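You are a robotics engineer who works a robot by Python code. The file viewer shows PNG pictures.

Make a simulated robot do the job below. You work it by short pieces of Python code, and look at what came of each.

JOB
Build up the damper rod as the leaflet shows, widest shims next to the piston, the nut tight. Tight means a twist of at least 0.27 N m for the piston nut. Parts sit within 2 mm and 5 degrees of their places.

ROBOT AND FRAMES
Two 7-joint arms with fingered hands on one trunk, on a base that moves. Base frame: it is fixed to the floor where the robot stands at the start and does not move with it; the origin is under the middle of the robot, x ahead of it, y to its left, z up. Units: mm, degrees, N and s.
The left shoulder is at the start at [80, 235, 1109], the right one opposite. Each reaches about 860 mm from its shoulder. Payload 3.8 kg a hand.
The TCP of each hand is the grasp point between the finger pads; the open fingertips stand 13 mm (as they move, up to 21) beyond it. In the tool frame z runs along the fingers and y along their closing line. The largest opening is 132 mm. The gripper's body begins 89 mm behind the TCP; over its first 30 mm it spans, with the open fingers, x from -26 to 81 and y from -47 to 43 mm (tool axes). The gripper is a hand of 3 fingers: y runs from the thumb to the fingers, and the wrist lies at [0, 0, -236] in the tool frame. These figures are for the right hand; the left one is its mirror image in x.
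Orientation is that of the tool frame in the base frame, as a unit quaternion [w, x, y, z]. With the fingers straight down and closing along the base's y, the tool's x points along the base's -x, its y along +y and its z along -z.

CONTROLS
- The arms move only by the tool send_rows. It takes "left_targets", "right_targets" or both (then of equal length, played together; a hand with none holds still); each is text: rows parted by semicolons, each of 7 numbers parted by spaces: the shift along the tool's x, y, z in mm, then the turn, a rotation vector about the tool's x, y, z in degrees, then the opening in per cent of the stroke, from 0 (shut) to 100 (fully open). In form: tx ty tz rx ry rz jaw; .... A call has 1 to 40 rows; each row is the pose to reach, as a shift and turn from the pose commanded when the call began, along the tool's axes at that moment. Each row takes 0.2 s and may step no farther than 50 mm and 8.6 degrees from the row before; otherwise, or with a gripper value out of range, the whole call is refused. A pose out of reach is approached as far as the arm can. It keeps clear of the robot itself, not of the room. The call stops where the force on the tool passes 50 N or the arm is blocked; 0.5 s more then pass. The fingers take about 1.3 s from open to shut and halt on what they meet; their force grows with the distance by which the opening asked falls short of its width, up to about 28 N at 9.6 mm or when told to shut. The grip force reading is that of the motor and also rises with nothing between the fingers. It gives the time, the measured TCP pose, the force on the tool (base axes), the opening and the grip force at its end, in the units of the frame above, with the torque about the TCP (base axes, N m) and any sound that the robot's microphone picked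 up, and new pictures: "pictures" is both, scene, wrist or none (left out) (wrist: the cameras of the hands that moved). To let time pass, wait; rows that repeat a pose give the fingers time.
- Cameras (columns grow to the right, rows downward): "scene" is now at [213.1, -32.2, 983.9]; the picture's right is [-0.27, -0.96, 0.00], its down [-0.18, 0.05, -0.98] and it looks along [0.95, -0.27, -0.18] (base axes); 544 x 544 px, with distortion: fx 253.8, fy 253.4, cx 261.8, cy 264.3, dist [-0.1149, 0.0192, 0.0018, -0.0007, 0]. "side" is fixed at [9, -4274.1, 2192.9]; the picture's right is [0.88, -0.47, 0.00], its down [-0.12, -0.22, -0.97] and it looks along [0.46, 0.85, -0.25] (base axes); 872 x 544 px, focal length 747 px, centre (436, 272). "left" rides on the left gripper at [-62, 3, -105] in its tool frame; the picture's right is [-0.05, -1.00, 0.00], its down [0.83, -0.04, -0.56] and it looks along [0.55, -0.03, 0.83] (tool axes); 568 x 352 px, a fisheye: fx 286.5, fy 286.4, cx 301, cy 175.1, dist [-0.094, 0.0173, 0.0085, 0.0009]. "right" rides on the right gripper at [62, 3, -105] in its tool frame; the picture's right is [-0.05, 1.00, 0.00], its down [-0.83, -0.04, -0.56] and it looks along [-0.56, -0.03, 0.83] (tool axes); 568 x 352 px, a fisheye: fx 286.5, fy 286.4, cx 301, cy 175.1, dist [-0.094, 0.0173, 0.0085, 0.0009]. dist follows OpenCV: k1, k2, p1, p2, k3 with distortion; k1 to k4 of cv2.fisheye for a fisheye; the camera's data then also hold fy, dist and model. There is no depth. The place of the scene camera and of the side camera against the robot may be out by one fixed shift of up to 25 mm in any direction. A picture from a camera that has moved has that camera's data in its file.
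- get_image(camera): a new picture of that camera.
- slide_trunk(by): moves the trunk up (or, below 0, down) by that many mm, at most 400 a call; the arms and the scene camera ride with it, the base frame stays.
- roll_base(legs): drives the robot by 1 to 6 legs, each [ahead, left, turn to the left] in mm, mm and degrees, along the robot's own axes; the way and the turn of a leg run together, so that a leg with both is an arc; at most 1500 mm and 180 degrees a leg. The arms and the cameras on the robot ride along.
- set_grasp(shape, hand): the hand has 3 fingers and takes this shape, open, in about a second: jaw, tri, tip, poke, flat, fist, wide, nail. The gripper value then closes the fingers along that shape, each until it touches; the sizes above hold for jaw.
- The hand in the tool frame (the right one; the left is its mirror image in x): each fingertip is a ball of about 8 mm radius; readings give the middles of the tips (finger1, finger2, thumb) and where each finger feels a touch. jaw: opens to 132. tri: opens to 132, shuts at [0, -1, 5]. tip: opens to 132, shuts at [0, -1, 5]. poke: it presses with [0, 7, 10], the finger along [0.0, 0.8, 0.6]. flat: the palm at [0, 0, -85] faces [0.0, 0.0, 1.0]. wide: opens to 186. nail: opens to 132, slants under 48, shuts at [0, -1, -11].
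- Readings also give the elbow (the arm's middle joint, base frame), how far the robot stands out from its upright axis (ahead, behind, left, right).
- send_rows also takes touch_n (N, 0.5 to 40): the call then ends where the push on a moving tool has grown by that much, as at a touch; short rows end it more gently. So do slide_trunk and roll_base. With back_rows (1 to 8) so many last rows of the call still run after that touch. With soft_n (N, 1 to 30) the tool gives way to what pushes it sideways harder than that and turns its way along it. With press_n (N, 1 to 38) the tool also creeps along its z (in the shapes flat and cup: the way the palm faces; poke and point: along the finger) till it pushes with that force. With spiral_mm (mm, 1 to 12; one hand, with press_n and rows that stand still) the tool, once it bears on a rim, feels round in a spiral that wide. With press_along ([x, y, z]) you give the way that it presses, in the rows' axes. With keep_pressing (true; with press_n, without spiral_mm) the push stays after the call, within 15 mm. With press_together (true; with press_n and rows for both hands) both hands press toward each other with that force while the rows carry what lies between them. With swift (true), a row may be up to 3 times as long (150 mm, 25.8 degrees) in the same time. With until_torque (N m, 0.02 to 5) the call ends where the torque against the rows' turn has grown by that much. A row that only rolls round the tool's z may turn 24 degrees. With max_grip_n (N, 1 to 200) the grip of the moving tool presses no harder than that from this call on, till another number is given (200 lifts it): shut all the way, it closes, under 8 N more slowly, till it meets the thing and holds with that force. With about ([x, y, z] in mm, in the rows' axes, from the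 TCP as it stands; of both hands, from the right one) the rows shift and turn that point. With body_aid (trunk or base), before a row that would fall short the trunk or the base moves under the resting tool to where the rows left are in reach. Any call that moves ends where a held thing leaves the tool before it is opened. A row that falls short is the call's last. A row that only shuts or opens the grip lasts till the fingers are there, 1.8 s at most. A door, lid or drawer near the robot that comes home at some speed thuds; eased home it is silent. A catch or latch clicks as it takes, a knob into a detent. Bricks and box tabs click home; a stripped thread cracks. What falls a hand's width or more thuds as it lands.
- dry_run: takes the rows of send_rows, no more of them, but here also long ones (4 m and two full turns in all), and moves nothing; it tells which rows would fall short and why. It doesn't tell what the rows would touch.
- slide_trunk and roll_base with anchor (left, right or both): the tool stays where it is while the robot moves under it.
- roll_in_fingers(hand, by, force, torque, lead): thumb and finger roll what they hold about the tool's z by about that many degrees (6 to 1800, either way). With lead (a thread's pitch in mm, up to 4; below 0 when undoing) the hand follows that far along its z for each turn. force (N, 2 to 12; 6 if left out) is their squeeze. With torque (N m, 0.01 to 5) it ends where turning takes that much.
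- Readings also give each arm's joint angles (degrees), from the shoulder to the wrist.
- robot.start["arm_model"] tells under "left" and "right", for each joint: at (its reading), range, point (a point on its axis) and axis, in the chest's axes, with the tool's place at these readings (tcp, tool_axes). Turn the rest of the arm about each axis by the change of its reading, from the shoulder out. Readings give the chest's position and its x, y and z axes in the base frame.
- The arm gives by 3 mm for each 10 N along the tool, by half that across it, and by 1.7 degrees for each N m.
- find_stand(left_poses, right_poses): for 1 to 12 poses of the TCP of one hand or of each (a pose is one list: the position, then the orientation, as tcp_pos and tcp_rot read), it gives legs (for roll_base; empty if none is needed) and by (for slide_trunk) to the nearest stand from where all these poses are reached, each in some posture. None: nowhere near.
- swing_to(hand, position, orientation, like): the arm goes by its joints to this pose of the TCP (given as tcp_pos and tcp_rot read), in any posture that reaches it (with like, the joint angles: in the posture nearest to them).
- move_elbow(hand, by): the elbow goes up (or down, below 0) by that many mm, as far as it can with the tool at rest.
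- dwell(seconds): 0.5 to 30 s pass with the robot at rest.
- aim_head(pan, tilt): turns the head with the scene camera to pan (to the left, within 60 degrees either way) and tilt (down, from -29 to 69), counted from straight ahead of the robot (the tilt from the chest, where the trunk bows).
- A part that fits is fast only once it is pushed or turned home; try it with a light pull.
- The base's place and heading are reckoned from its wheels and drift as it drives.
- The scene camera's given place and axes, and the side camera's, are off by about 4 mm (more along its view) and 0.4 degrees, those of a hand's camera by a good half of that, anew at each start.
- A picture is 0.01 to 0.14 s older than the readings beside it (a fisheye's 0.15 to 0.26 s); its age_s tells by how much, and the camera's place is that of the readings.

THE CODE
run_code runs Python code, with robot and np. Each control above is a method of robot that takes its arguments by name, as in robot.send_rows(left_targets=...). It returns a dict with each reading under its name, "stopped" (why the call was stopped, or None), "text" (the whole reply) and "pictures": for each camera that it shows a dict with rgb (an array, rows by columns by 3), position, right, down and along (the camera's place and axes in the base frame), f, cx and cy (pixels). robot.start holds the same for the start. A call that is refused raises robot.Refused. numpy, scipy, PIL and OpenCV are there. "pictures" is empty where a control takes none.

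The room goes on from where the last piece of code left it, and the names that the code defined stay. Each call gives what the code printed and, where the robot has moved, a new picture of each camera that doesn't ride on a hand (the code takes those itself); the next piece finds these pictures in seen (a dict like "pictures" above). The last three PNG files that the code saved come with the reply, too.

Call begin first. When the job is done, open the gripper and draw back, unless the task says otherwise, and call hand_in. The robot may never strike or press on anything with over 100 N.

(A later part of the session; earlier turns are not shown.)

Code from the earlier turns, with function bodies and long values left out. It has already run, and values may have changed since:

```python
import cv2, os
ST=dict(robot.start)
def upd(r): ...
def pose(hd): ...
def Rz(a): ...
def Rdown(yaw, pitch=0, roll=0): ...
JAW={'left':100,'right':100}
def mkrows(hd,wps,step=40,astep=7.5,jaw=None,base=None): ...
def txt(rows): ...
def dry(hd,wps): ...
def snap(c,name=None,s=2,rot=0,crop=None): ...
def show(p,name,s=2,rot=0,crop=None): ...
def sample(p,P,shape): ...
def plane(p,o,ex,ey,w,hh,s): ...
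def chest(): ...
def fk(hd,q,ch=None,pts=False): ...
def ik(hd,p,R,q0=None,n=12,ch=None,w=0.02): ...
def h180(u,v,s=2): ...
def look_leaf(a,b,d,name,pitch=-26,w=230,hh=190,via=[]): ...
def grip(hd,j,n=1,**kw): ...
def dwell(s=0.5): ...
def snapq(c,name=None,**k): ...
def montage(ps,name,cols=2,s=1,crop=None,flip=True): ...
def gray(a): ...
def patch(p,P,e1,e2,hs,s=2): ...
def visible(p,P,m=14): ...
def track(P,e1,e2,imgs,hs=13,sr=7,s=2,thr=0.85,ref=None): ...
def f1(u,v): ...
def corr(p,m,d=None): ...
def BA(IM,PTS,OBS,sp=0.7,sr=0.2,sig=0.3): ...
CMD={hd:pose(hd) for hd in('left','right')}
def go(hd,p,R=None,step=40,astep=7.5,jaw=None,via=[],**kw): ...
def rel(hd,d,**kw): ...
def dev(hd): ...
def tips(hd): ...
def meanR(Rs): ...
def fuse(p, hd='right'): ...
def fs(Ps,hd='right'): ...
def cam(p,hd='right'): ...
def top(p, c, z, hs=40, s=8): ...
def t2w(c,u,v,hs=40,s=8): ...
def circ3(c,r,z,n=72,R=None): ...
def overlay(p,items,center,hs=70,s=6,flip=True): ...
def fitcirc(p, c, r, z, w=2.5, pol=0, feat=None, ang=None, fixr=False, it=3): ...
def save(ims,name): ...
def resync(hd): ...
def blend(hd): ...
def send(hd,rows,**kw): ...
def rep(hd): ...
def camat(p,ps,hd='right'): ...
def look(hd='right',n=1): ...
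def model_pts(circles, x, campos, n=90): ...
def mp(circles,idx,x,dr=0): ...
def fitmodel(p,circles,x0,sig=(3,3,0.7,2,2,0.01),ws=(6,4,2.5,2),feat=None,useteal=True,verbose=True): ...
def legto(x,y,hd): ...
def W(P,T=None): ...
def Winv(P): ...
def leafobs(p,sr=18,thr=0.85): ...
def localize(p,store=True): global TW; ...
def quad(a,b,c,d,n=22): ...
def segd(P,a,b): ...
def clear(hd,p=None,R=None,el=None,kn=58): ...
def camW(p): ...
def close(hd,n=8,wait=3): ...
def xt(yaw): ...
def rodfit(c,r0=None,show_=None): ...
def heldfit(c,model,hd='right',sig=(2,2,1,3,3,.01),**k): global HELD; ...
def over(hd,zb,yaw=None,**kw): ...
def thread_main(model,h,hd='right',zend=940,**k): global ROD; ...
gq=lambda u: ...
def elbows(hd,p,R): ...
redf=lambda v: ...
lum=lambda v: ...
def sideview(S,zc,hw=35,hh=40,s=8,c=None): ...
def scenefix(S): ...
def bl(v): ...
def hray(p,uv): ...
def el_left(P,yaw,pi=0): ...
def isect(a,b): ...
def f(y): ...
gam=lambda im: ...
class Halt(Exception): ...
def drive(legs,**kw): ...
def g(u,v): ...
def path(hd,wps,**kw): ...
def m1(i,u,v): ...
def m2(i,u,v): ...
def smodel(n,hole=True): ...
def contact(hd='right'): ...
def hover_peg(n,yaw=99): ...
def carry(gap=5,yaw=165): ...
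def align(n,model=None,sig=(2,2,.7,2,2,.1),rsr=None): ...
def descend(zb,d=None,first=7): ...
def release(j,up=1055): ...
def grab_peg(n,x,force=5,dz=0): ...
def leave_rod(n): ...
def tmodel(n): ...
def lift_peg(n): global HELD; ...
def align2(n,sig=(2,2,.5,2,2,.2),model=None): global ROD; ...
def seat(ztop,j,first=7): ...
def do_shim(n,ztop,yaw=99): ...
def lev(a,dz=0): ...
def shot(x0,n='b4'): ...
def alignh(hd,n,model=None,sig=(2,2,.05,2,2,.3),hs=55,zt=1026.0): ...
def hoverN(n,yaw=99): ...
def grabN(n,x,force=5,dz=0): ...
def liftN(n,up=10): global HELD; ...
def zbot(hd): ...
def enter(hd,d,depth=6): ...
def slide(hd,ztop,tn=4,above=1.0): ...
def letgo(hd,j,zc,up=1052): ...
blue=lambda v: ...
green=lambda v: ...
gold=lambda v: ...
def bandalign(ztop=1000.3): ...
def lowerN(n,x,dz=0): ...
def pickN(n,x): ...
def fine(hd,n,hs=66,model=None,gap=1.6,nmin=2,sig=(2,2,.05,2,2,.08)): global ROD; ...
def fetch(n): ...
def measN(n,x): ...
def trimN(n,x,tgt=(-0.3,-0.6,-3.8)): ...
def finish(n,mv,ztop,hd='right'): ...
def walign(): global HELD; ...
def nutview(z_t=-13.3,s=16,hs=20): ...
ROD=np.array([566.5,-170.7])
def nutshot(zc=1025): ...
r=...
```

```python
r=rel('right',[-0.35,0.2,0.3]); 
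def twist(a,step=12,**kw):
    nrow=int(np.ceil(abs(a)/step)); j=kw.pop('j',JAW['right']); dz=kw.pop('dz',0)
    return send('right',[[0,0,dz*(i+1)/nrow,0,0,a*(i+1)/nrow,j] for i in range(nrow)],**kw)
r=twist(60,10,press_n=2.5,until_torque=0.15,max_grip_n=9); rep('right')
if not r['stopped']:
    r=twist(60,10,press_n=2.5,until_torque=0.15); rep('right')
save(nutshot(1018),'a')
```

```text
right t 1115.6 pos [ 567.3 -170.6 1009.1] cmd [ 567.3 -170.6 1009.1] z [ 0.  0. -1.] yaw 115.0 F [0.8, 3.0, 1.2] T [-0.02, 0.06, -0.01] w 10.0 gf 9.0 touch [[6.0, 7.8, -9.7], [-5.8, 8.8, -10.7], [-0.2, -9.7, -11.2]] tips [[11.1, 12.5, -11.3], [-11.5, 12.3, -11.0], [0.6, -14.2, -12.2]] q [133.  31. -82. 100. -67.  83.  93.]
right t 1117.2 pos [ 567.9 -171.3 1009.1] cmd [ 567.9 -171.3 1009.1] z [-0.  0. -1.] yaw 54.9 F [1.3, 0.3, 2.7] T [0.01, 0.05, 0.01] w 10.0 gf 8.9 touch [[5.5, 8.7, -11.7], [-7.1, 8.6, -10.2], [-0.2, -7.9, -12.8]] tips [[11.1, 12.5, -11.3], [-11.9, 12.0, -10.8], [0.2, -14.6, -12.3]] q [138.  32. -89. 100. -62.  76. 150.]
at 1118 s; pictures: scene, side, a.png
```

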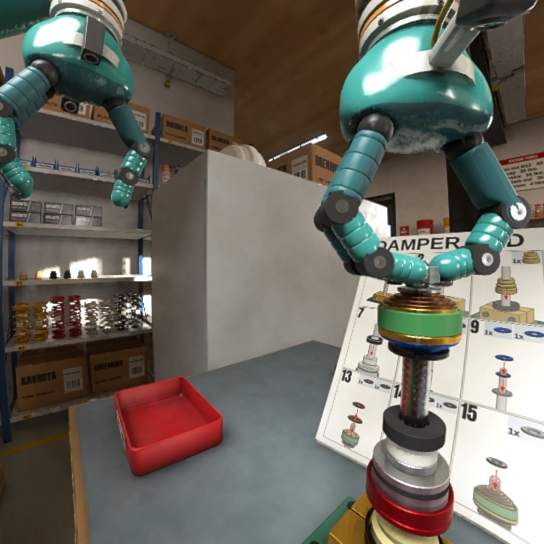

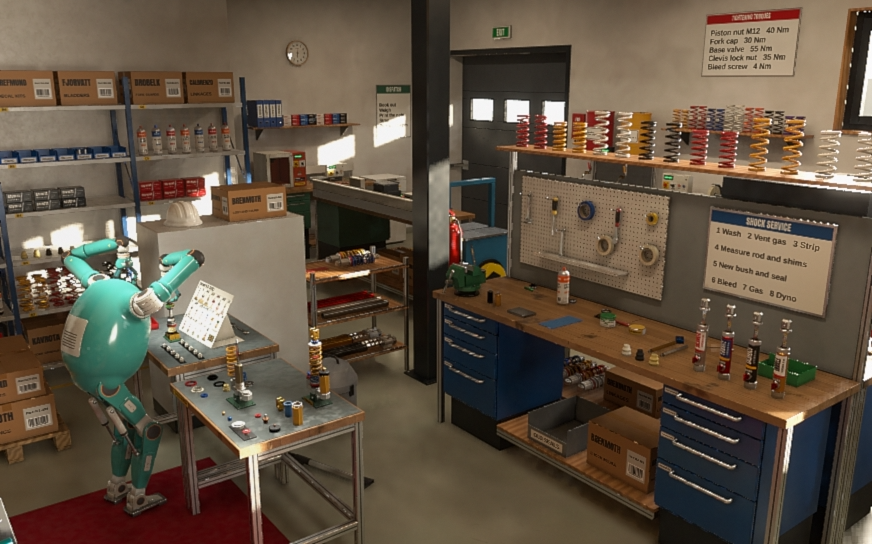

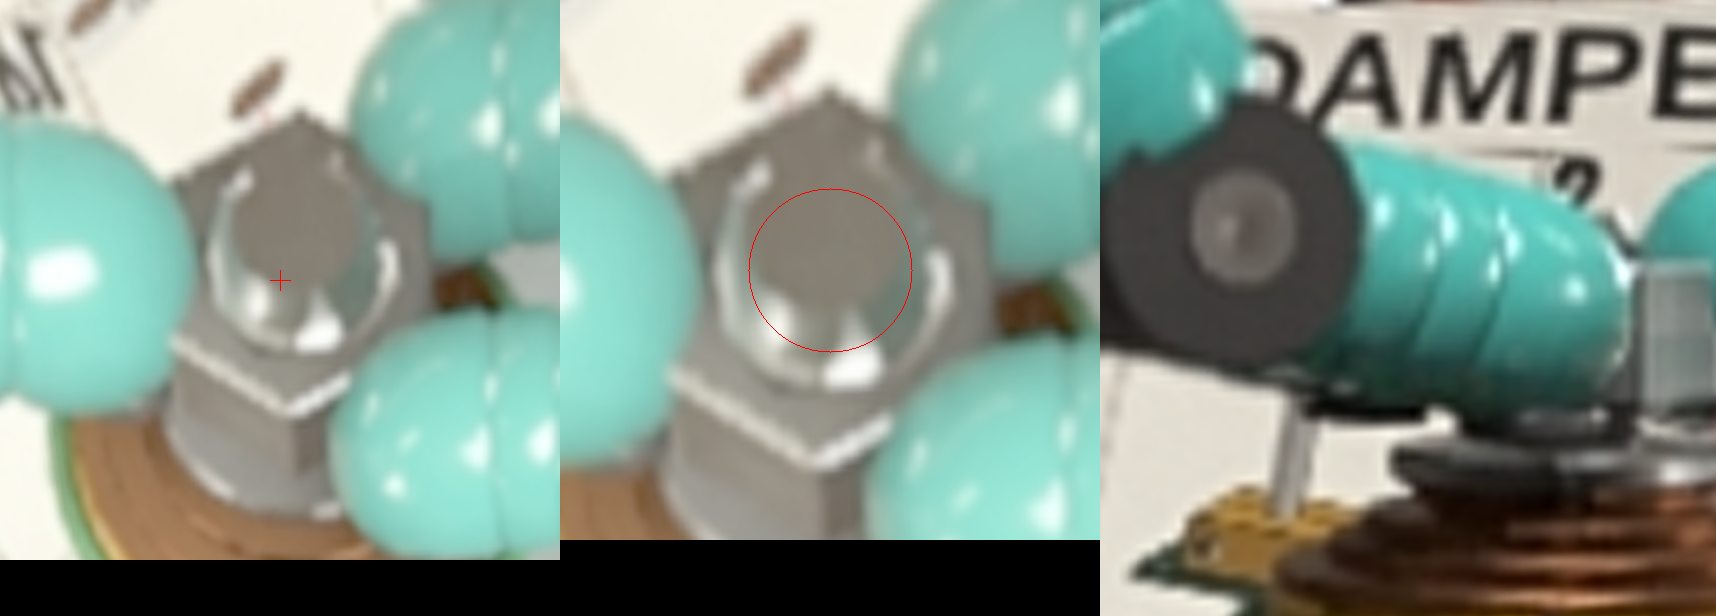

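```python
r=rel('right',[0,0,3],step=0.3,touch_n=5); rep('right'); r=dwell(0.5); print(ST['right_force'])
save([sideview(snap('scene'),1018,22,22,14)[0]],'a')
```

```text
right t 1120.1 pos [ 569.5 -171.9 1008.8] cmd [ 567.9 -171.3 1012.1] z [ 0.  0. -1.] yaw 55.2 F [1.5, 0.1, -3.7] T [0.04, -0.04, 0.03] w 9.4 gf 8.5 touch [[7.0, 9.1, -7.9], [-6.1, 10.3, -10.0], [-0.1, -7.6, -12.3]] tips [[11.1, 12.5, -11.3], [-12.1, 12.8, -10.2], [-0.1, -14.7, -11.5]] q [138.  32. -89. 100. -62.  77. 150.]
[1.7, -0.8, -2.9]
at 1121 s; pictures: scene, side, a.png
```

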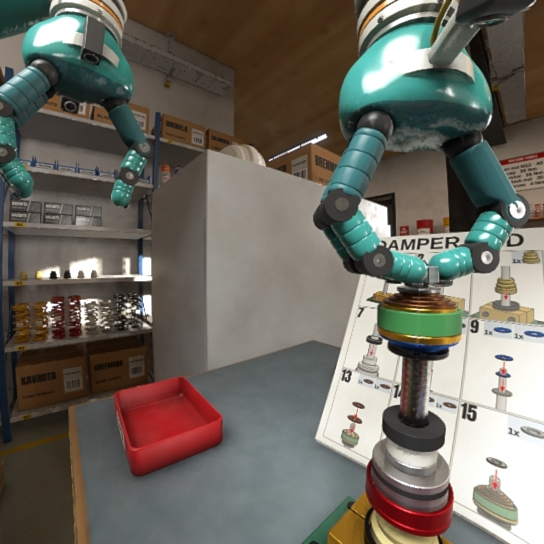

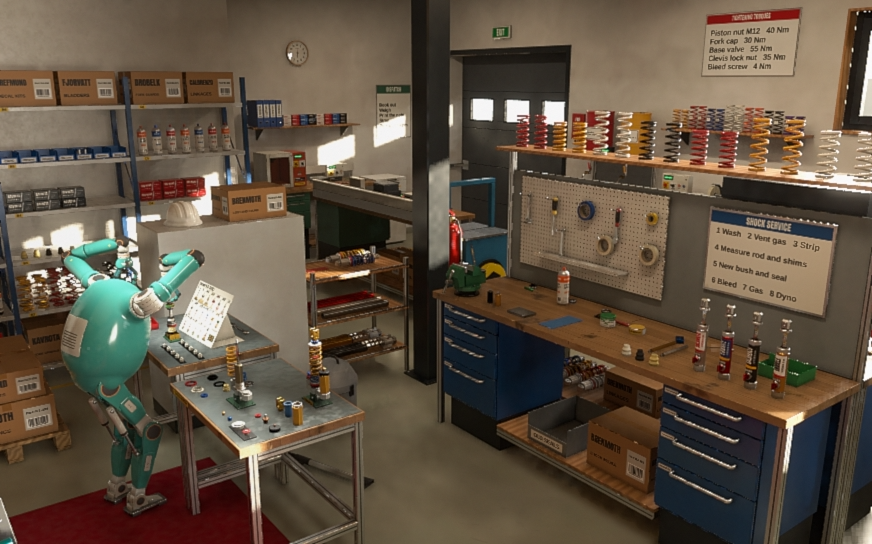

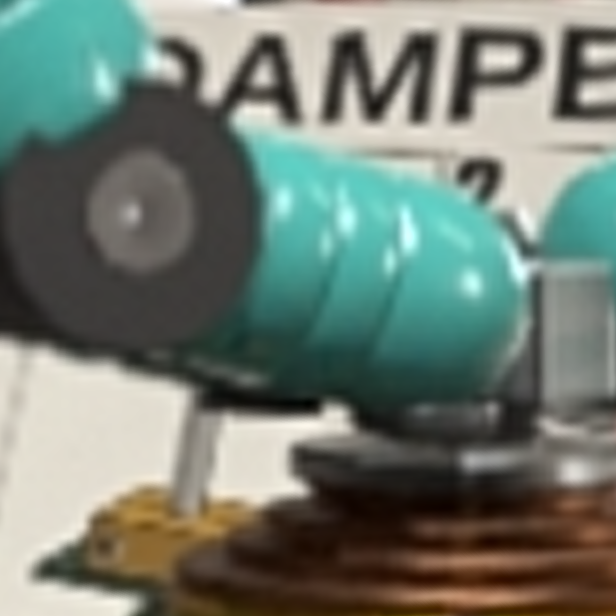

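```python
rel('right',[0,0,-2],step=1); grip('right',28/1.32,n=3); dwell(0.5)
p=CMD['right'][0]; go('right',[567.3,-170.6,1055],step=12)
r=upd(robot.set_grasp(shape='jaw',hand='right')); JAW['right']=100
grip('right',30/1.32,n=2)
r=twist(-120,15); rep('right')
def sidem(zc=1018,n=3,s=16,hw=22):
    Ss=[snap('scene') for i in range(n)]; S=dict(Ss[0]); S['rgb']=np.mean([s_['rgb'] for s_ in Ss],0).round().astype(np.uint8)
    return sideview(S,zc,hw,hw,s,c=ROD+[1.2,-2.5])[0]
c=look('right',3)
save([gam(top(c,ROD,1022.5,20,16)),sidem()],'a')
print(robot.dry_run(right_targets=txt([[0,0,30,0,0,-60,22],[0,0,30,0,0,-120,22],[0,0,30,0,0,-180,22]]))['text'])
```

```text
right t 1130.1 pos [ 567.3 -170.6 1053.6] cmd [ 567.37 -170.62 1054.07] z [-0.  0. -1.] yaw 175.3 F [-0.5, -0.8, -0.4] T [-0.01, -0.04, 0.01] w 31.1 gf 0.1 touch None tips [[12.1, 22.5, 4.6], [-12.0, 22.6, 5.4], [-0.8, -25.3, 4.0]] q [130.  30. -70.  96. -69.  94.  34.]
every row is in reach
right fingertips at the last pose, as now bent (base frame): [[556.0, -146.0, 1020.0], [580.0, -148.0, 1020.0], [564.0, -195.0, 1020.0]]
at 1131 s; pictures: scene, side, a.png
```

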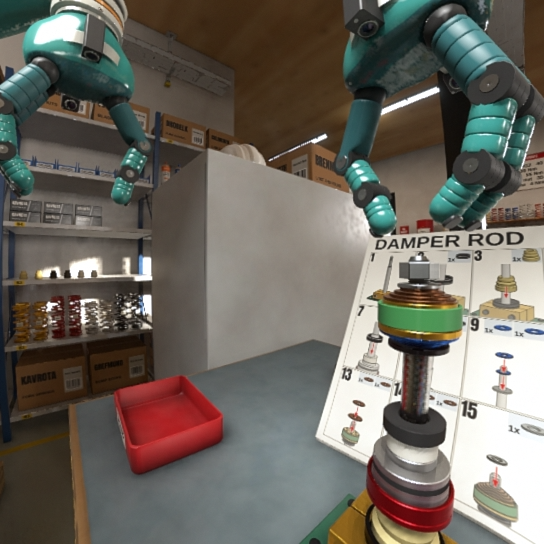

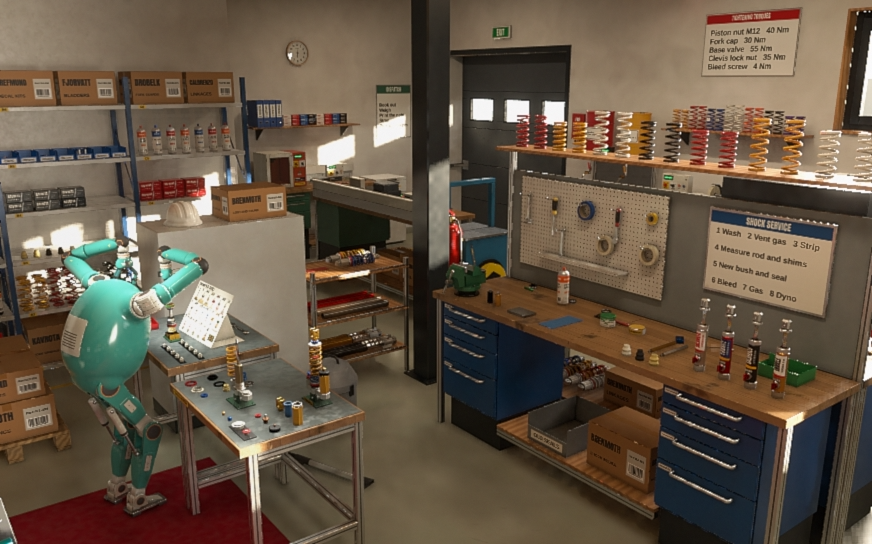

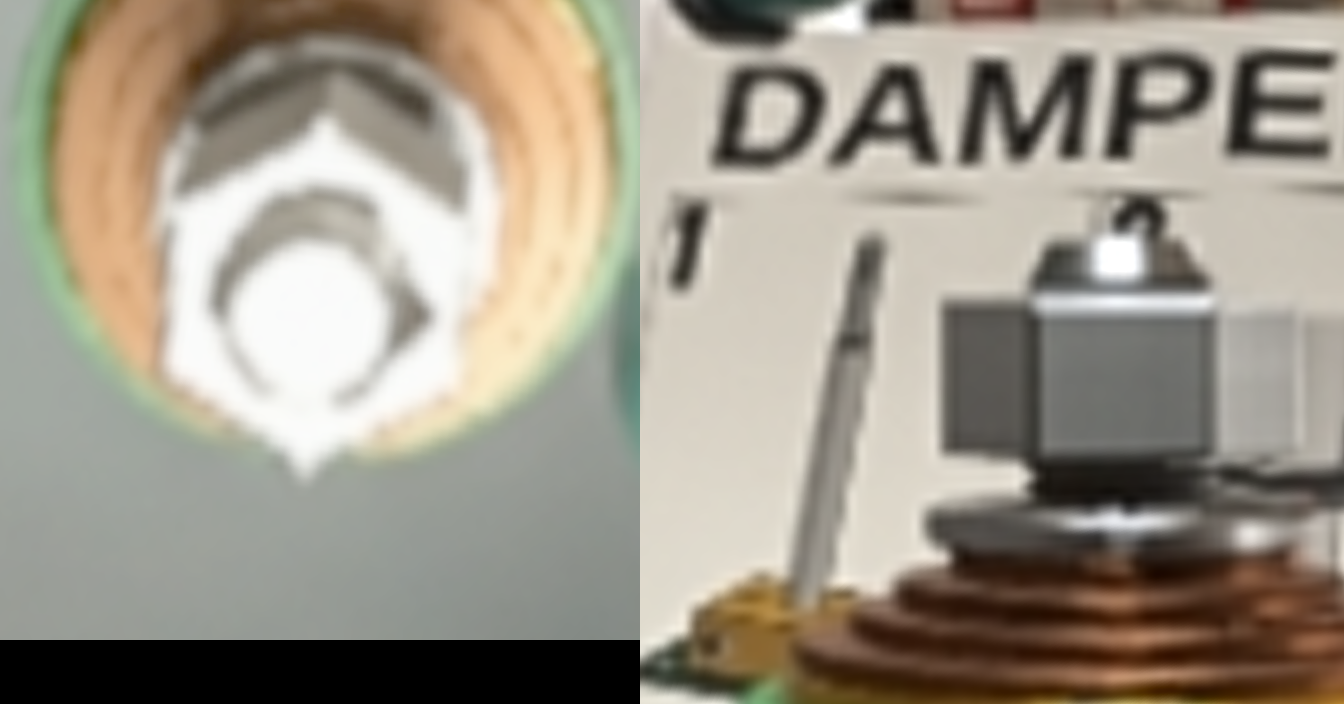

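```python
ROD=np.array([567.7,-170.4])
r=twist(-121.5,15)
r=go('right',[*ROD,1023.2],step=4,touch_n=2); rep('right')
if r['stopped']: raise Halt()
close('right',12,wait=3)
def yaw(): R=CMD['right'][1]; return np.degrees(np.arctan2(-R[0,1],R[1,1]))%360
def run(total,ut=0.12,seg=60,step=10):
    done=0
    while done<total-1:
        y0=yaw(); a=min(seg,total-done)
        r=twist(a,step,dz=1.5*a/360,until_torque=ut); done+=(y0-yaw()+180)%360-180
        print('turned %.0f'%done,'F',ST['right_force'],'T',ST['right_ft_torque'],'pos',pose('right')[0],'w',ST['right_grip_width'],ST['right_touch'])
        if r['stopped']: return done,True
        F=np.array(ST['right_force'])
        if np.linalg.norm(F)>3: rel('right',np.clip(F*[0.15,0.15,0.25],-1,1))
    return done,False
print(run(240)); save([sidem()],'a')
```

```text
right t 1135.0 pos [ 566.1 -168.8 1024.9] cmd [ 567.17 -169.87 1023.77] z [ 0.  0. -1.] yaw -63.5 F [0.1, -0.2, -0.2] T [0.0, -0.02, 0.01] w 31.1 gf 0.0 touch None tips [[12.1, 22.5, 4.6], [-12.0, 22.6, 5.4], [-0.8, -25.3, 4.0]] q [123.  28. -67.  98. -75.  96. -85.]
right t 1137.2 pos [ 566.6 -169.7 1022.9] cmd [ 567.17 -169.87 1023.77] z [ 0.  0. -1.] yaw -63.5 F [0.2, 2.2, 0.4] T [0.03, -0.04, 0.02] w 12.4 gf 8.2 touch [[6.4, 7.9, 11.3], [-6.4, 8.9, 5.6], [1.0, -9.7, 2.6]] tips [[11.8, 9.2, 5.5], [-11.3, 13.1, 4.7], [-0.3, -16.9, 2.7]] q [123.  28. -67.  98. -75.  96. -85.]
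turned 60 F [2.3, 2.0, 0.4] T [0.01, -0.12, 0.01] pos [ 568.  -169.6 1023.2] w 12.2 [[7.0, 7.2, 11.6], [-6.6, 9.4, 5.2], [0.4, -10.0, 3.1]]
turned 120 F [3.3, -2.1, 0.3] T [-0.08, -0.08, 0.0] pos [ 569.3 -169.9 1024.4] w 12.3 [[7.2, 8.6, 12.0], [-7.2, 9.2, 4.3], [1.0, -8.7, 2.6]]
turned 180 F [1.0, -3.5, 0.9] T [-0.08, 0.01, 0.02] pos [ 567.5 -170.9 1024. ] w 11.6 [[7.6, 7.9, 11.0], [-7.4, 8.6, 4.2], [1.2, -10.2, 3.2]]
turned 240 F [-1.0, -4.0, 0.0] T [-0.01, 0.07, -0.01] pos [ 567.  -172.1 1023.6] w 11.6 [[7.5, 7.5, 11.3], [-7.3, 9.5, 4.5], [1.1, -10.1, 3.5]]
(np.float64(239.99992903869136), False)
at 1146 s; pictures: scene, side, a.png
```

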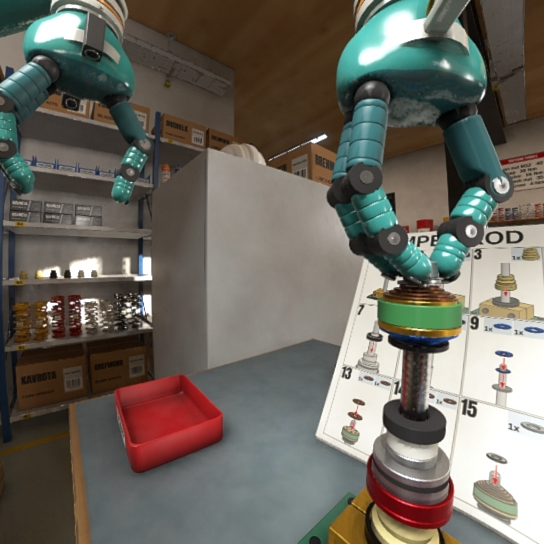

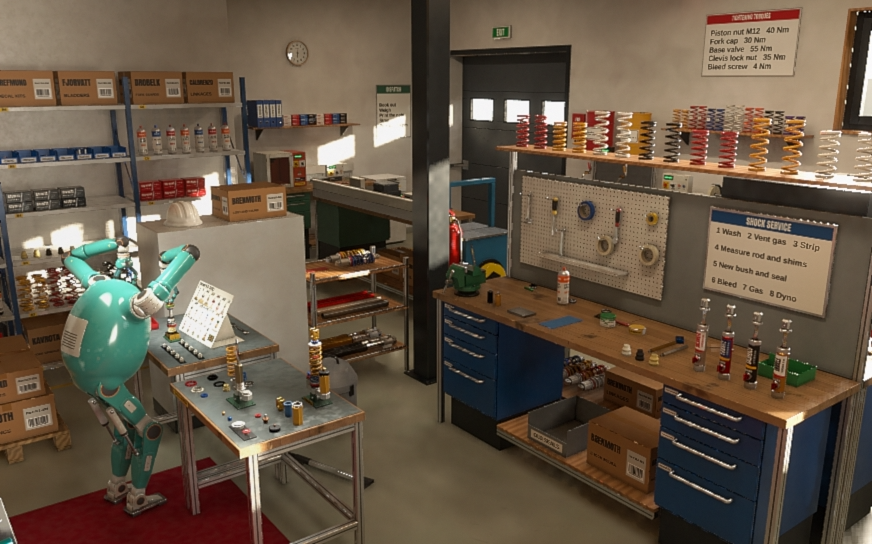

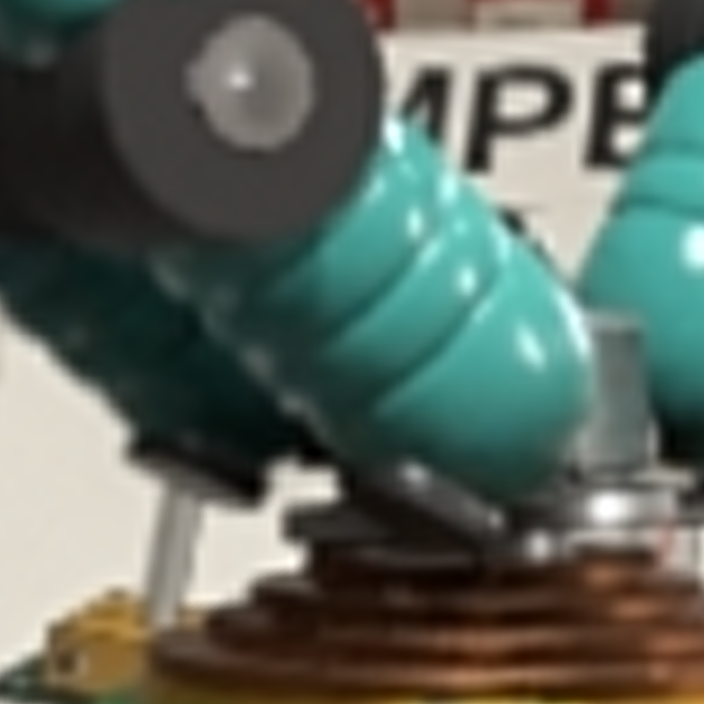

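```python
rep('right'); c,i0=nutview(1.5,s=16,hs=24)
grip('right',30/1.32,n=3); c,i1=nutview(1.5,s=16,hs=24); rep('right')
save([i0,i1],'a')
r=twist(-60,15); r=twist(-60,15); save([sidem()],'b')
```

```text
right t 1145.5 pos [ 566.9 -172.2 1023.6] cmd [ 567.73 -171.3  1023.28] z [-0.01 -0.   -1.  ] yaw 56.5 F [0.5, -2.2, 0.6] T [-0.02, 0.06, 0.03] w 11.6 gf 12.1 touch [[7.3, 7.3, 10.7], [-7.2, 8.3, 4.7], [0.8, -10.0, 3.6]] tips [[12.5, 9.2, 6.0], [-12.3, 12.0, 3.5], [0.2, -15.5, 2.9]] q [146.  32. -96.  98. -54.  73. 144.]
right t 1148.6 pos [ 568.3 -170.8 1023.7] cmd [ 567.73 -171.3  1023.28] z [ 0.  0. -1.] yaw 56.7 F [-0.2, 0.7, -1.1] T [0.01, 0.02, -0.03] w 31.0 gf 0.0 touch None tips [[11.7, 23.1, 5.2], [-11.8, 22.2, 4.3], [-0.3, -24.3, 4.2]] q [146.  32. -96.  98. -54.  73. 144.]
at 1151 s; pictures: scene, side, a.png, b.png
```

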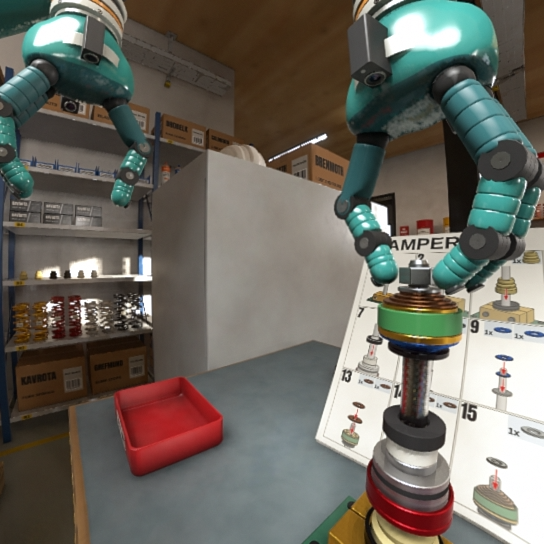

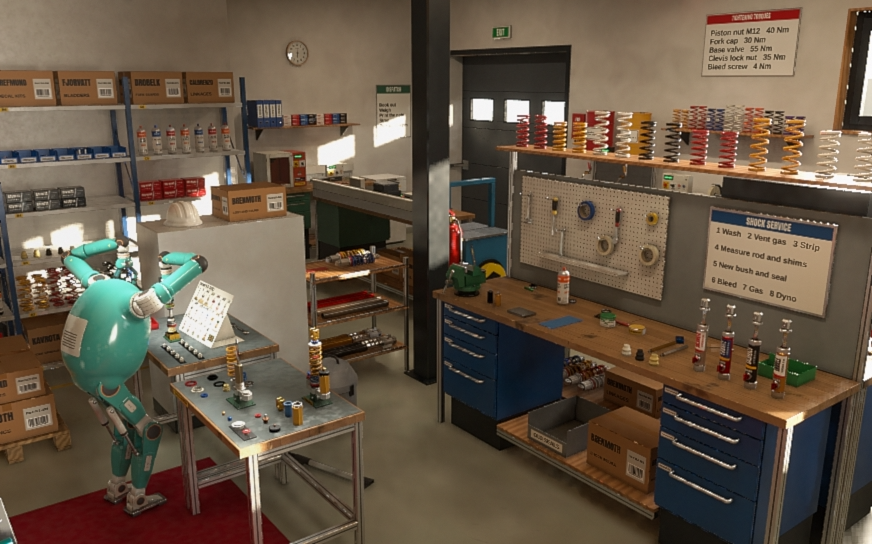

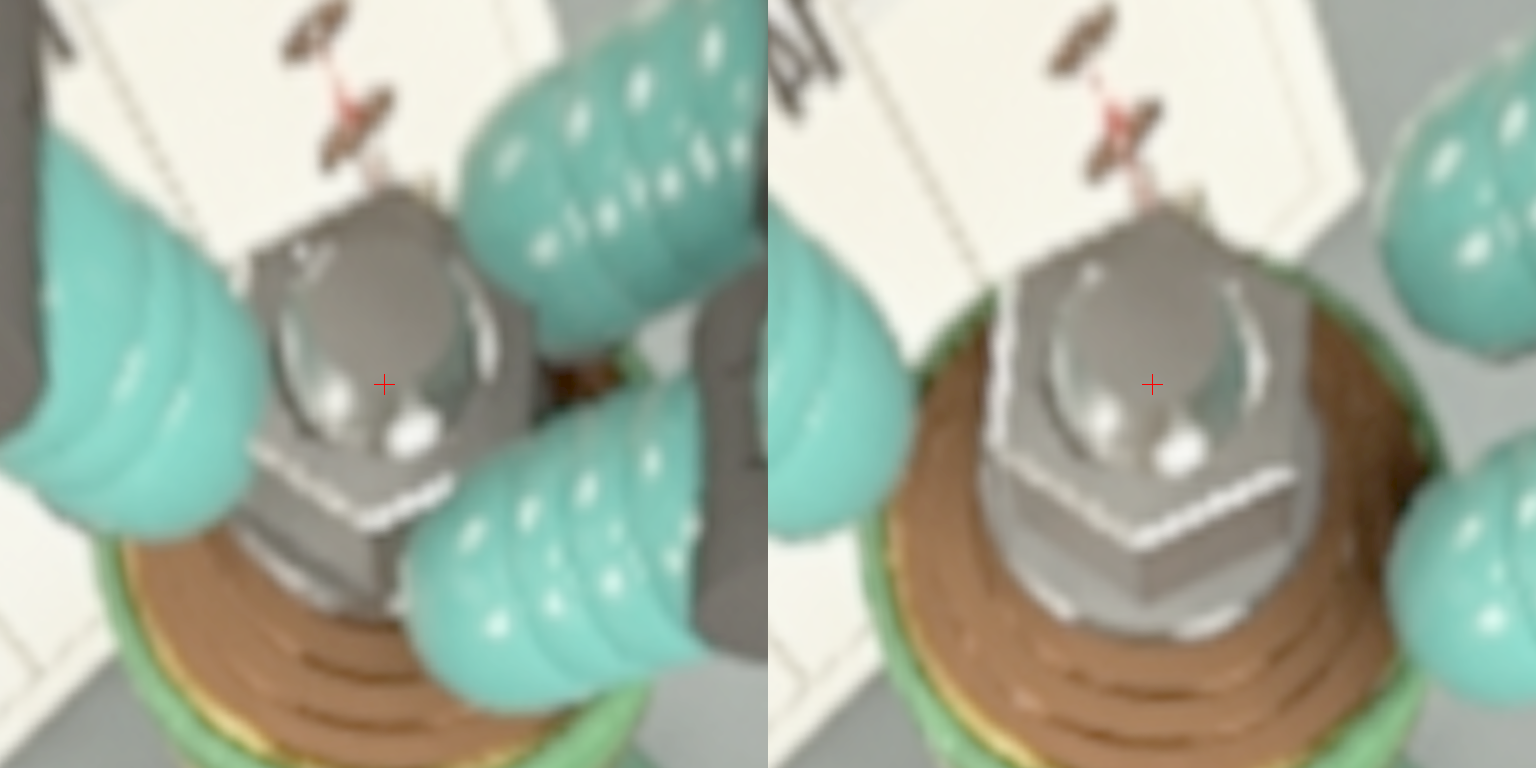

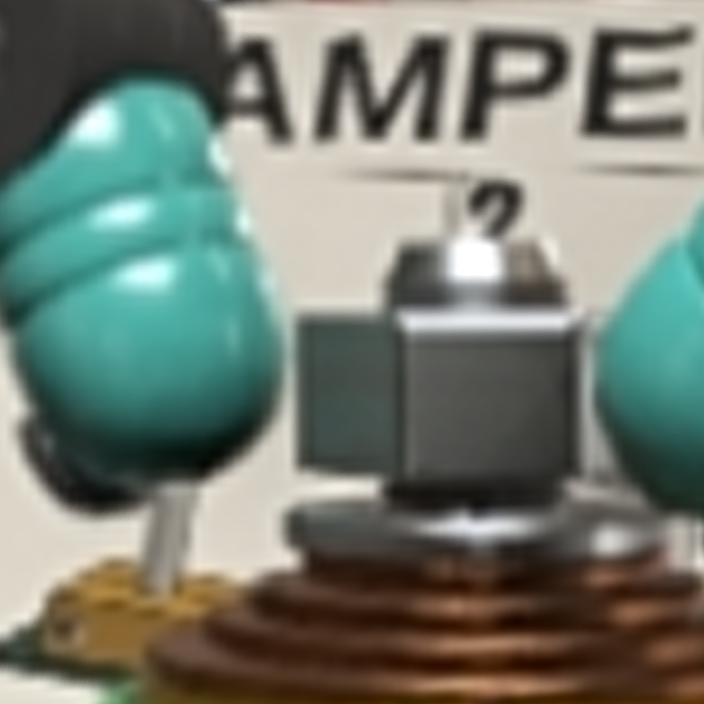

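```python
def centre_grip(force=10,tries=3):
    for k in range(tries):
        close('right',force,wait=3); t=np.array(ST['right_fingertips']); dx=(t[1,1]-t[0,1])/2.86
        R=CMD['right'][1]; F=R.T@np.array(ST['right_force']); print('dx',dx,'Ftool',F)
        if abs(dx)<0.45 or k==tries-1: return dx
        grip('right',20/1.32,n=2); rel('right',-dx*0.8*R[:,0])
r=twist(yaw()-300.7,15)
p=CMD['right'][0]; print(p)
r=go('right',[567.8,-170.6,1022.8],step=2,touch_n=2)
centre_grip()
c,i0=nutview(1.5,s=14,hs=24); save([i0,sidem()],'a')
```

```text
[ 568.02 -170.6  1022.52]
right t 1156.2 pos [ 568.1 -170.5 1022.3] cmd [ 567.97 -170.53 1022.67] z [-0.    0.01 -1.  ] yaw -59.6 F [0.3, 0.8, 0.4] T [0.03, 0.01, 0.03] w 12.0 gf 7.0 touch [[6.0, 8.9, 4.9], [-6.2, 7.0, 5.1], [0.4, -9.9, 3.5]] tips [[11.6, 11.4, 5.0], [-12.6, 9.6, 4.2], [-0.1, -17.6, 4.8]] q [122.  28. -67.  99. -76.  96. -89.]
dx -0.6293706293706296 Ftool [ 0.54  0.67 -0.4 ]
right t 1159.7 pos [ 566.2 -170.7 1023.2] cmd [ 567.76 -170.23 1022.65] z [-0.    0.01 -1.  ] yaw -59.6 F [-1.1, -1.4, 0.0] T [0.0, -0.01, 0.03] w 10.9 gf 6.3 touch [[6.0, 11.1, 5.1], [-5.6, 9.0, 4.8], [-0.3, -9.2, 3.8]] tips [[12.1, 11.6, 4.7], [-12.0, 12.4, 5.1], [0.6, -15.9, 4.2]] q [122.  28. -67.  99. -76.  96. -89.]
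dx 0.27972027972027996 Ftool [-0.65 -1.66 -0.01]
at 1160 s; pictures: scene, side, a.png
```

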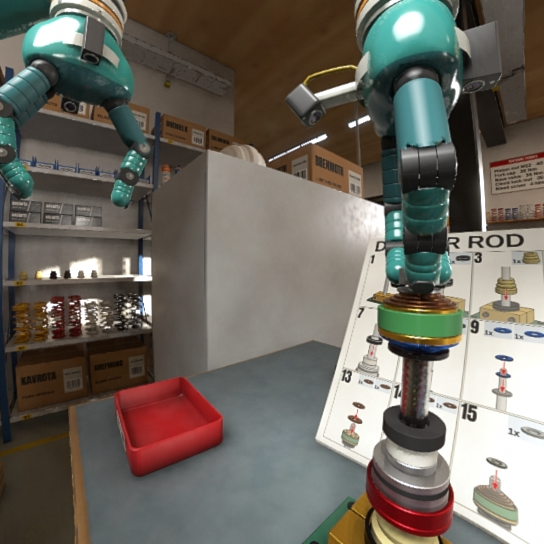

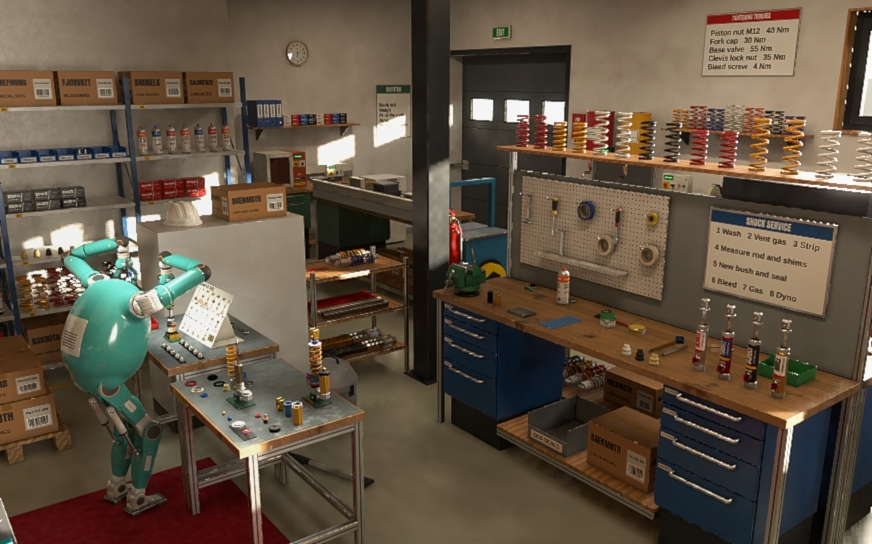

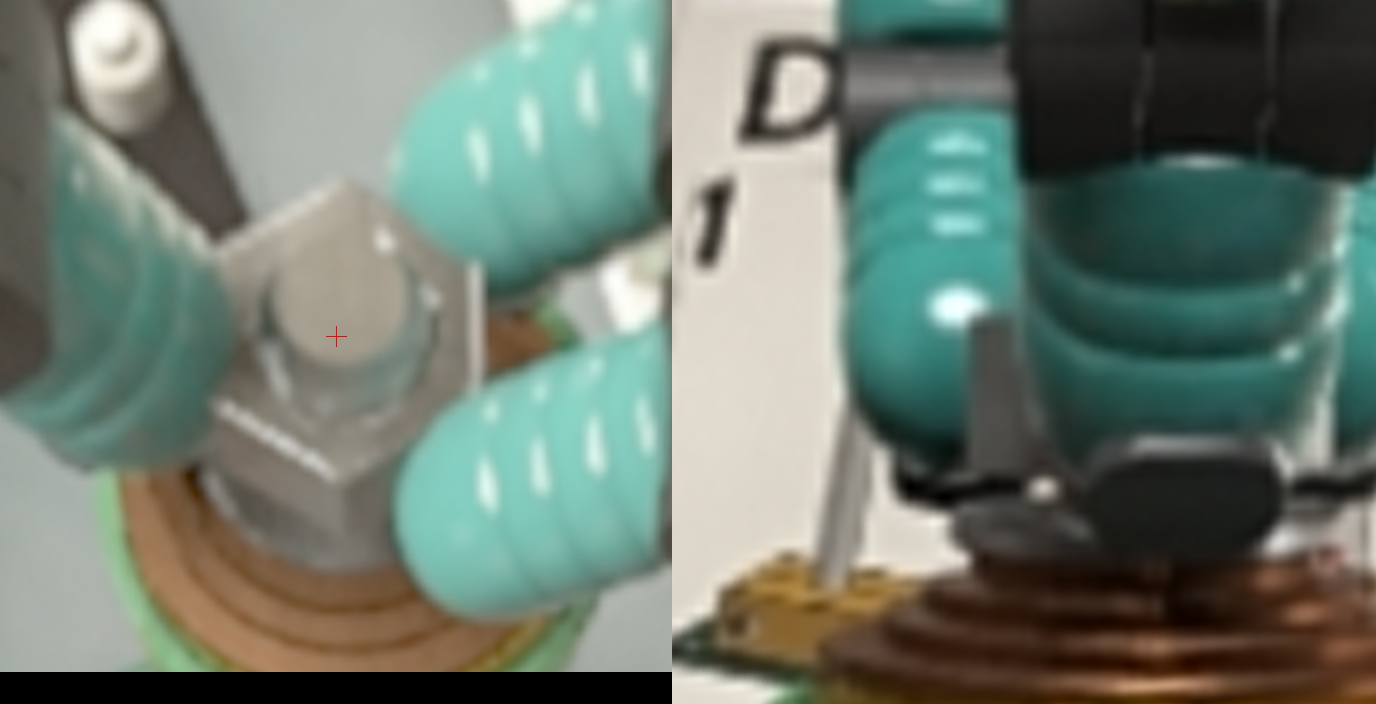

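```python
print(run(240))
c,i0=nutview(2.5,s=14,hs=24)
grip('right',26/1.32,n=3); c,i1=nutview(2.5,s=14,hs=24); print(yaw())
r=twist(-120,15); save([i0,i1],'a'); save([sidem()],'b')
```

```text
turned 60 F [-1.1, 0.4, 1.0] T [-0.01, -0.02, 0.02] pos [ 567.5 -170.9 1023. ] w 10.7 [[6.1, 9.2, 5.8], [-5.7, 9.2, 8.4], [0.5, -8.7, 3.8]]
turned 120 F [0.9, 2.1, 0.3] T [0.03, 0.0, 0.0] pos [ 568.  -170.7 1024.3] w 10.8 [[6.2, 9.2, 4.3], [-6.3, 9.3, 5.9], [0.1, -9.6, 3.7]]
turned 180 F [1.7, -0.2, 0.8] T [-0.32, 0.13, 0.06] pos [ 567.6 -169.8 1022.9] w 10.9 [[6.5, 9.4, 6.0], [-7.2, 10.0, 12.7], [0.0, -8.7, 3.9]]
turned 240 F [1.0, -1.7, 0.3] T [0.01, 0.01, 0.02] pos [ 567.2 -170.8 1024. ] w 9.8 [[6.8, 8.8, 11.6], [-7.0, 9.4, 11.4], [-0.3, -10.4, 3.6]]
(np.float64(239.82321193276545), False)
60.74846888205724
at 1172 s; pictures: scene, side, a.png, b.png
```

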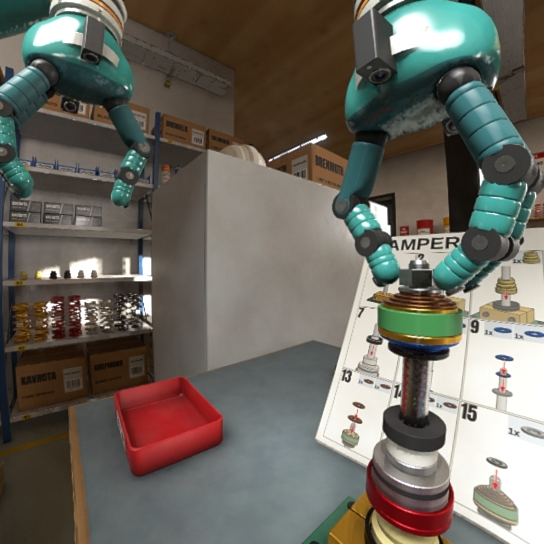

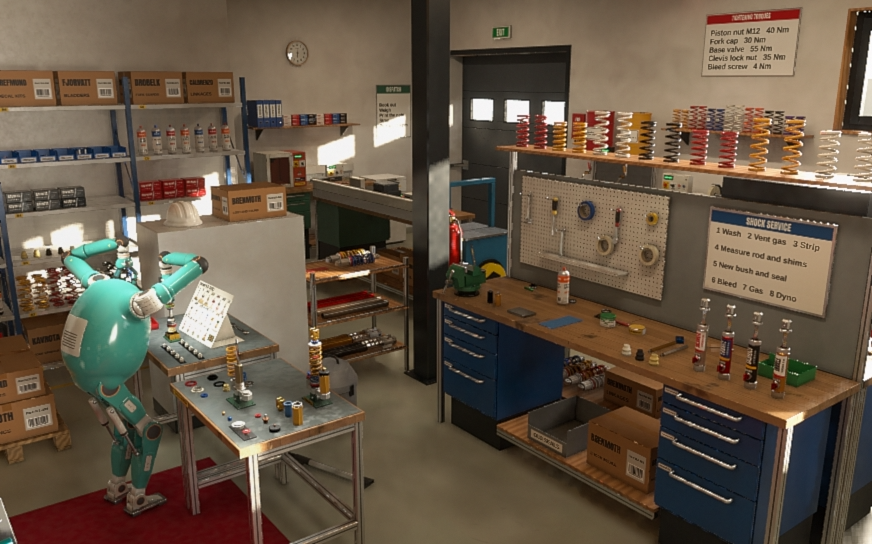

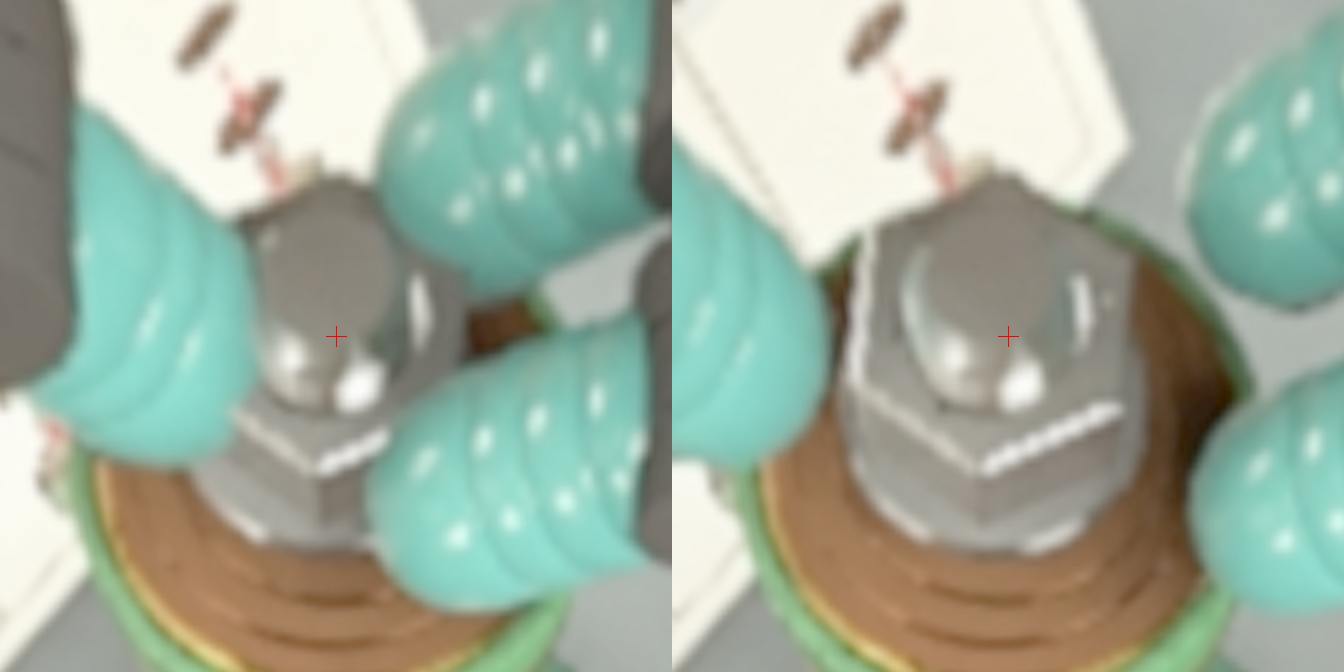

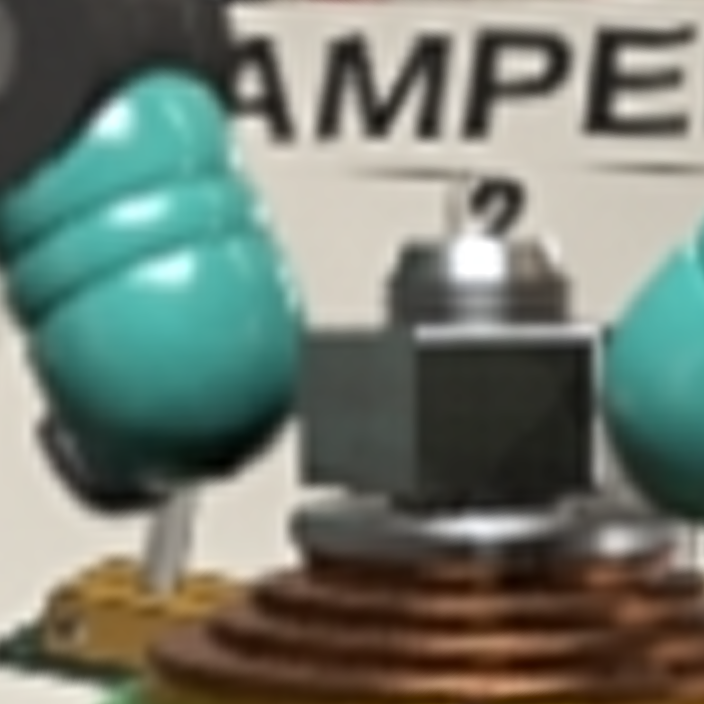

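```python
p=CMD['right'][0]; go('right',[p[0],p[1],1050],step=10)
r=upd(robot.set_grasp(shape='nail',hand='right')); JAW['right']=100
grip('right',24/1.32,n=3)
r=go('right',[567.7,-170.5,1025],step=8)
r=go('right',[567.7,-170.5,1007.6],step=3,touch_n=2); rep('right')
save([sidem()],'a')
r=twist(yaw()-305,15); rep('right')
c,i0=nutview(-12.7,s=14,hs=24); save([i0,sidem()],'b')
```

```text
right t 1179.0 pos [ 567.6 -169.6 1006.6] cmd [ 567.68 -170.32 1007.4 ] z [ 0.  0. -1.] yaw -179.2 F [-0.5, -0.5, 0.3] T [0.01, 0.0, -0.03] w 24.2 gf 0.2 touch None tips [[11.7, 19.6, -11.7], [-11.6, 20.2, -10.6], [0.3, -21.6, -11.7]] q [129.  30. -79.  99. -70.  85.  28.]
right t 1181.3 pos [ 566.9 -170.7 1007.3] cmd [ 567.29 -170.51 1007.35] z [-0.  0. -1.] yaw -54.8 F [-0.3, 0.9, 0.9] T [0.02, 0.01, 0.01] w 24.2 gf 0.1 touch None tips [[11.7, 19.6, -11.7], [-11.6, 20.2, -10.6], [0.3, -21.6, -11.7]] q [120.  28. -68.  99. -77.  96. -93.]
at 1182 s; pictures: scene, side, a.png, b.png
```

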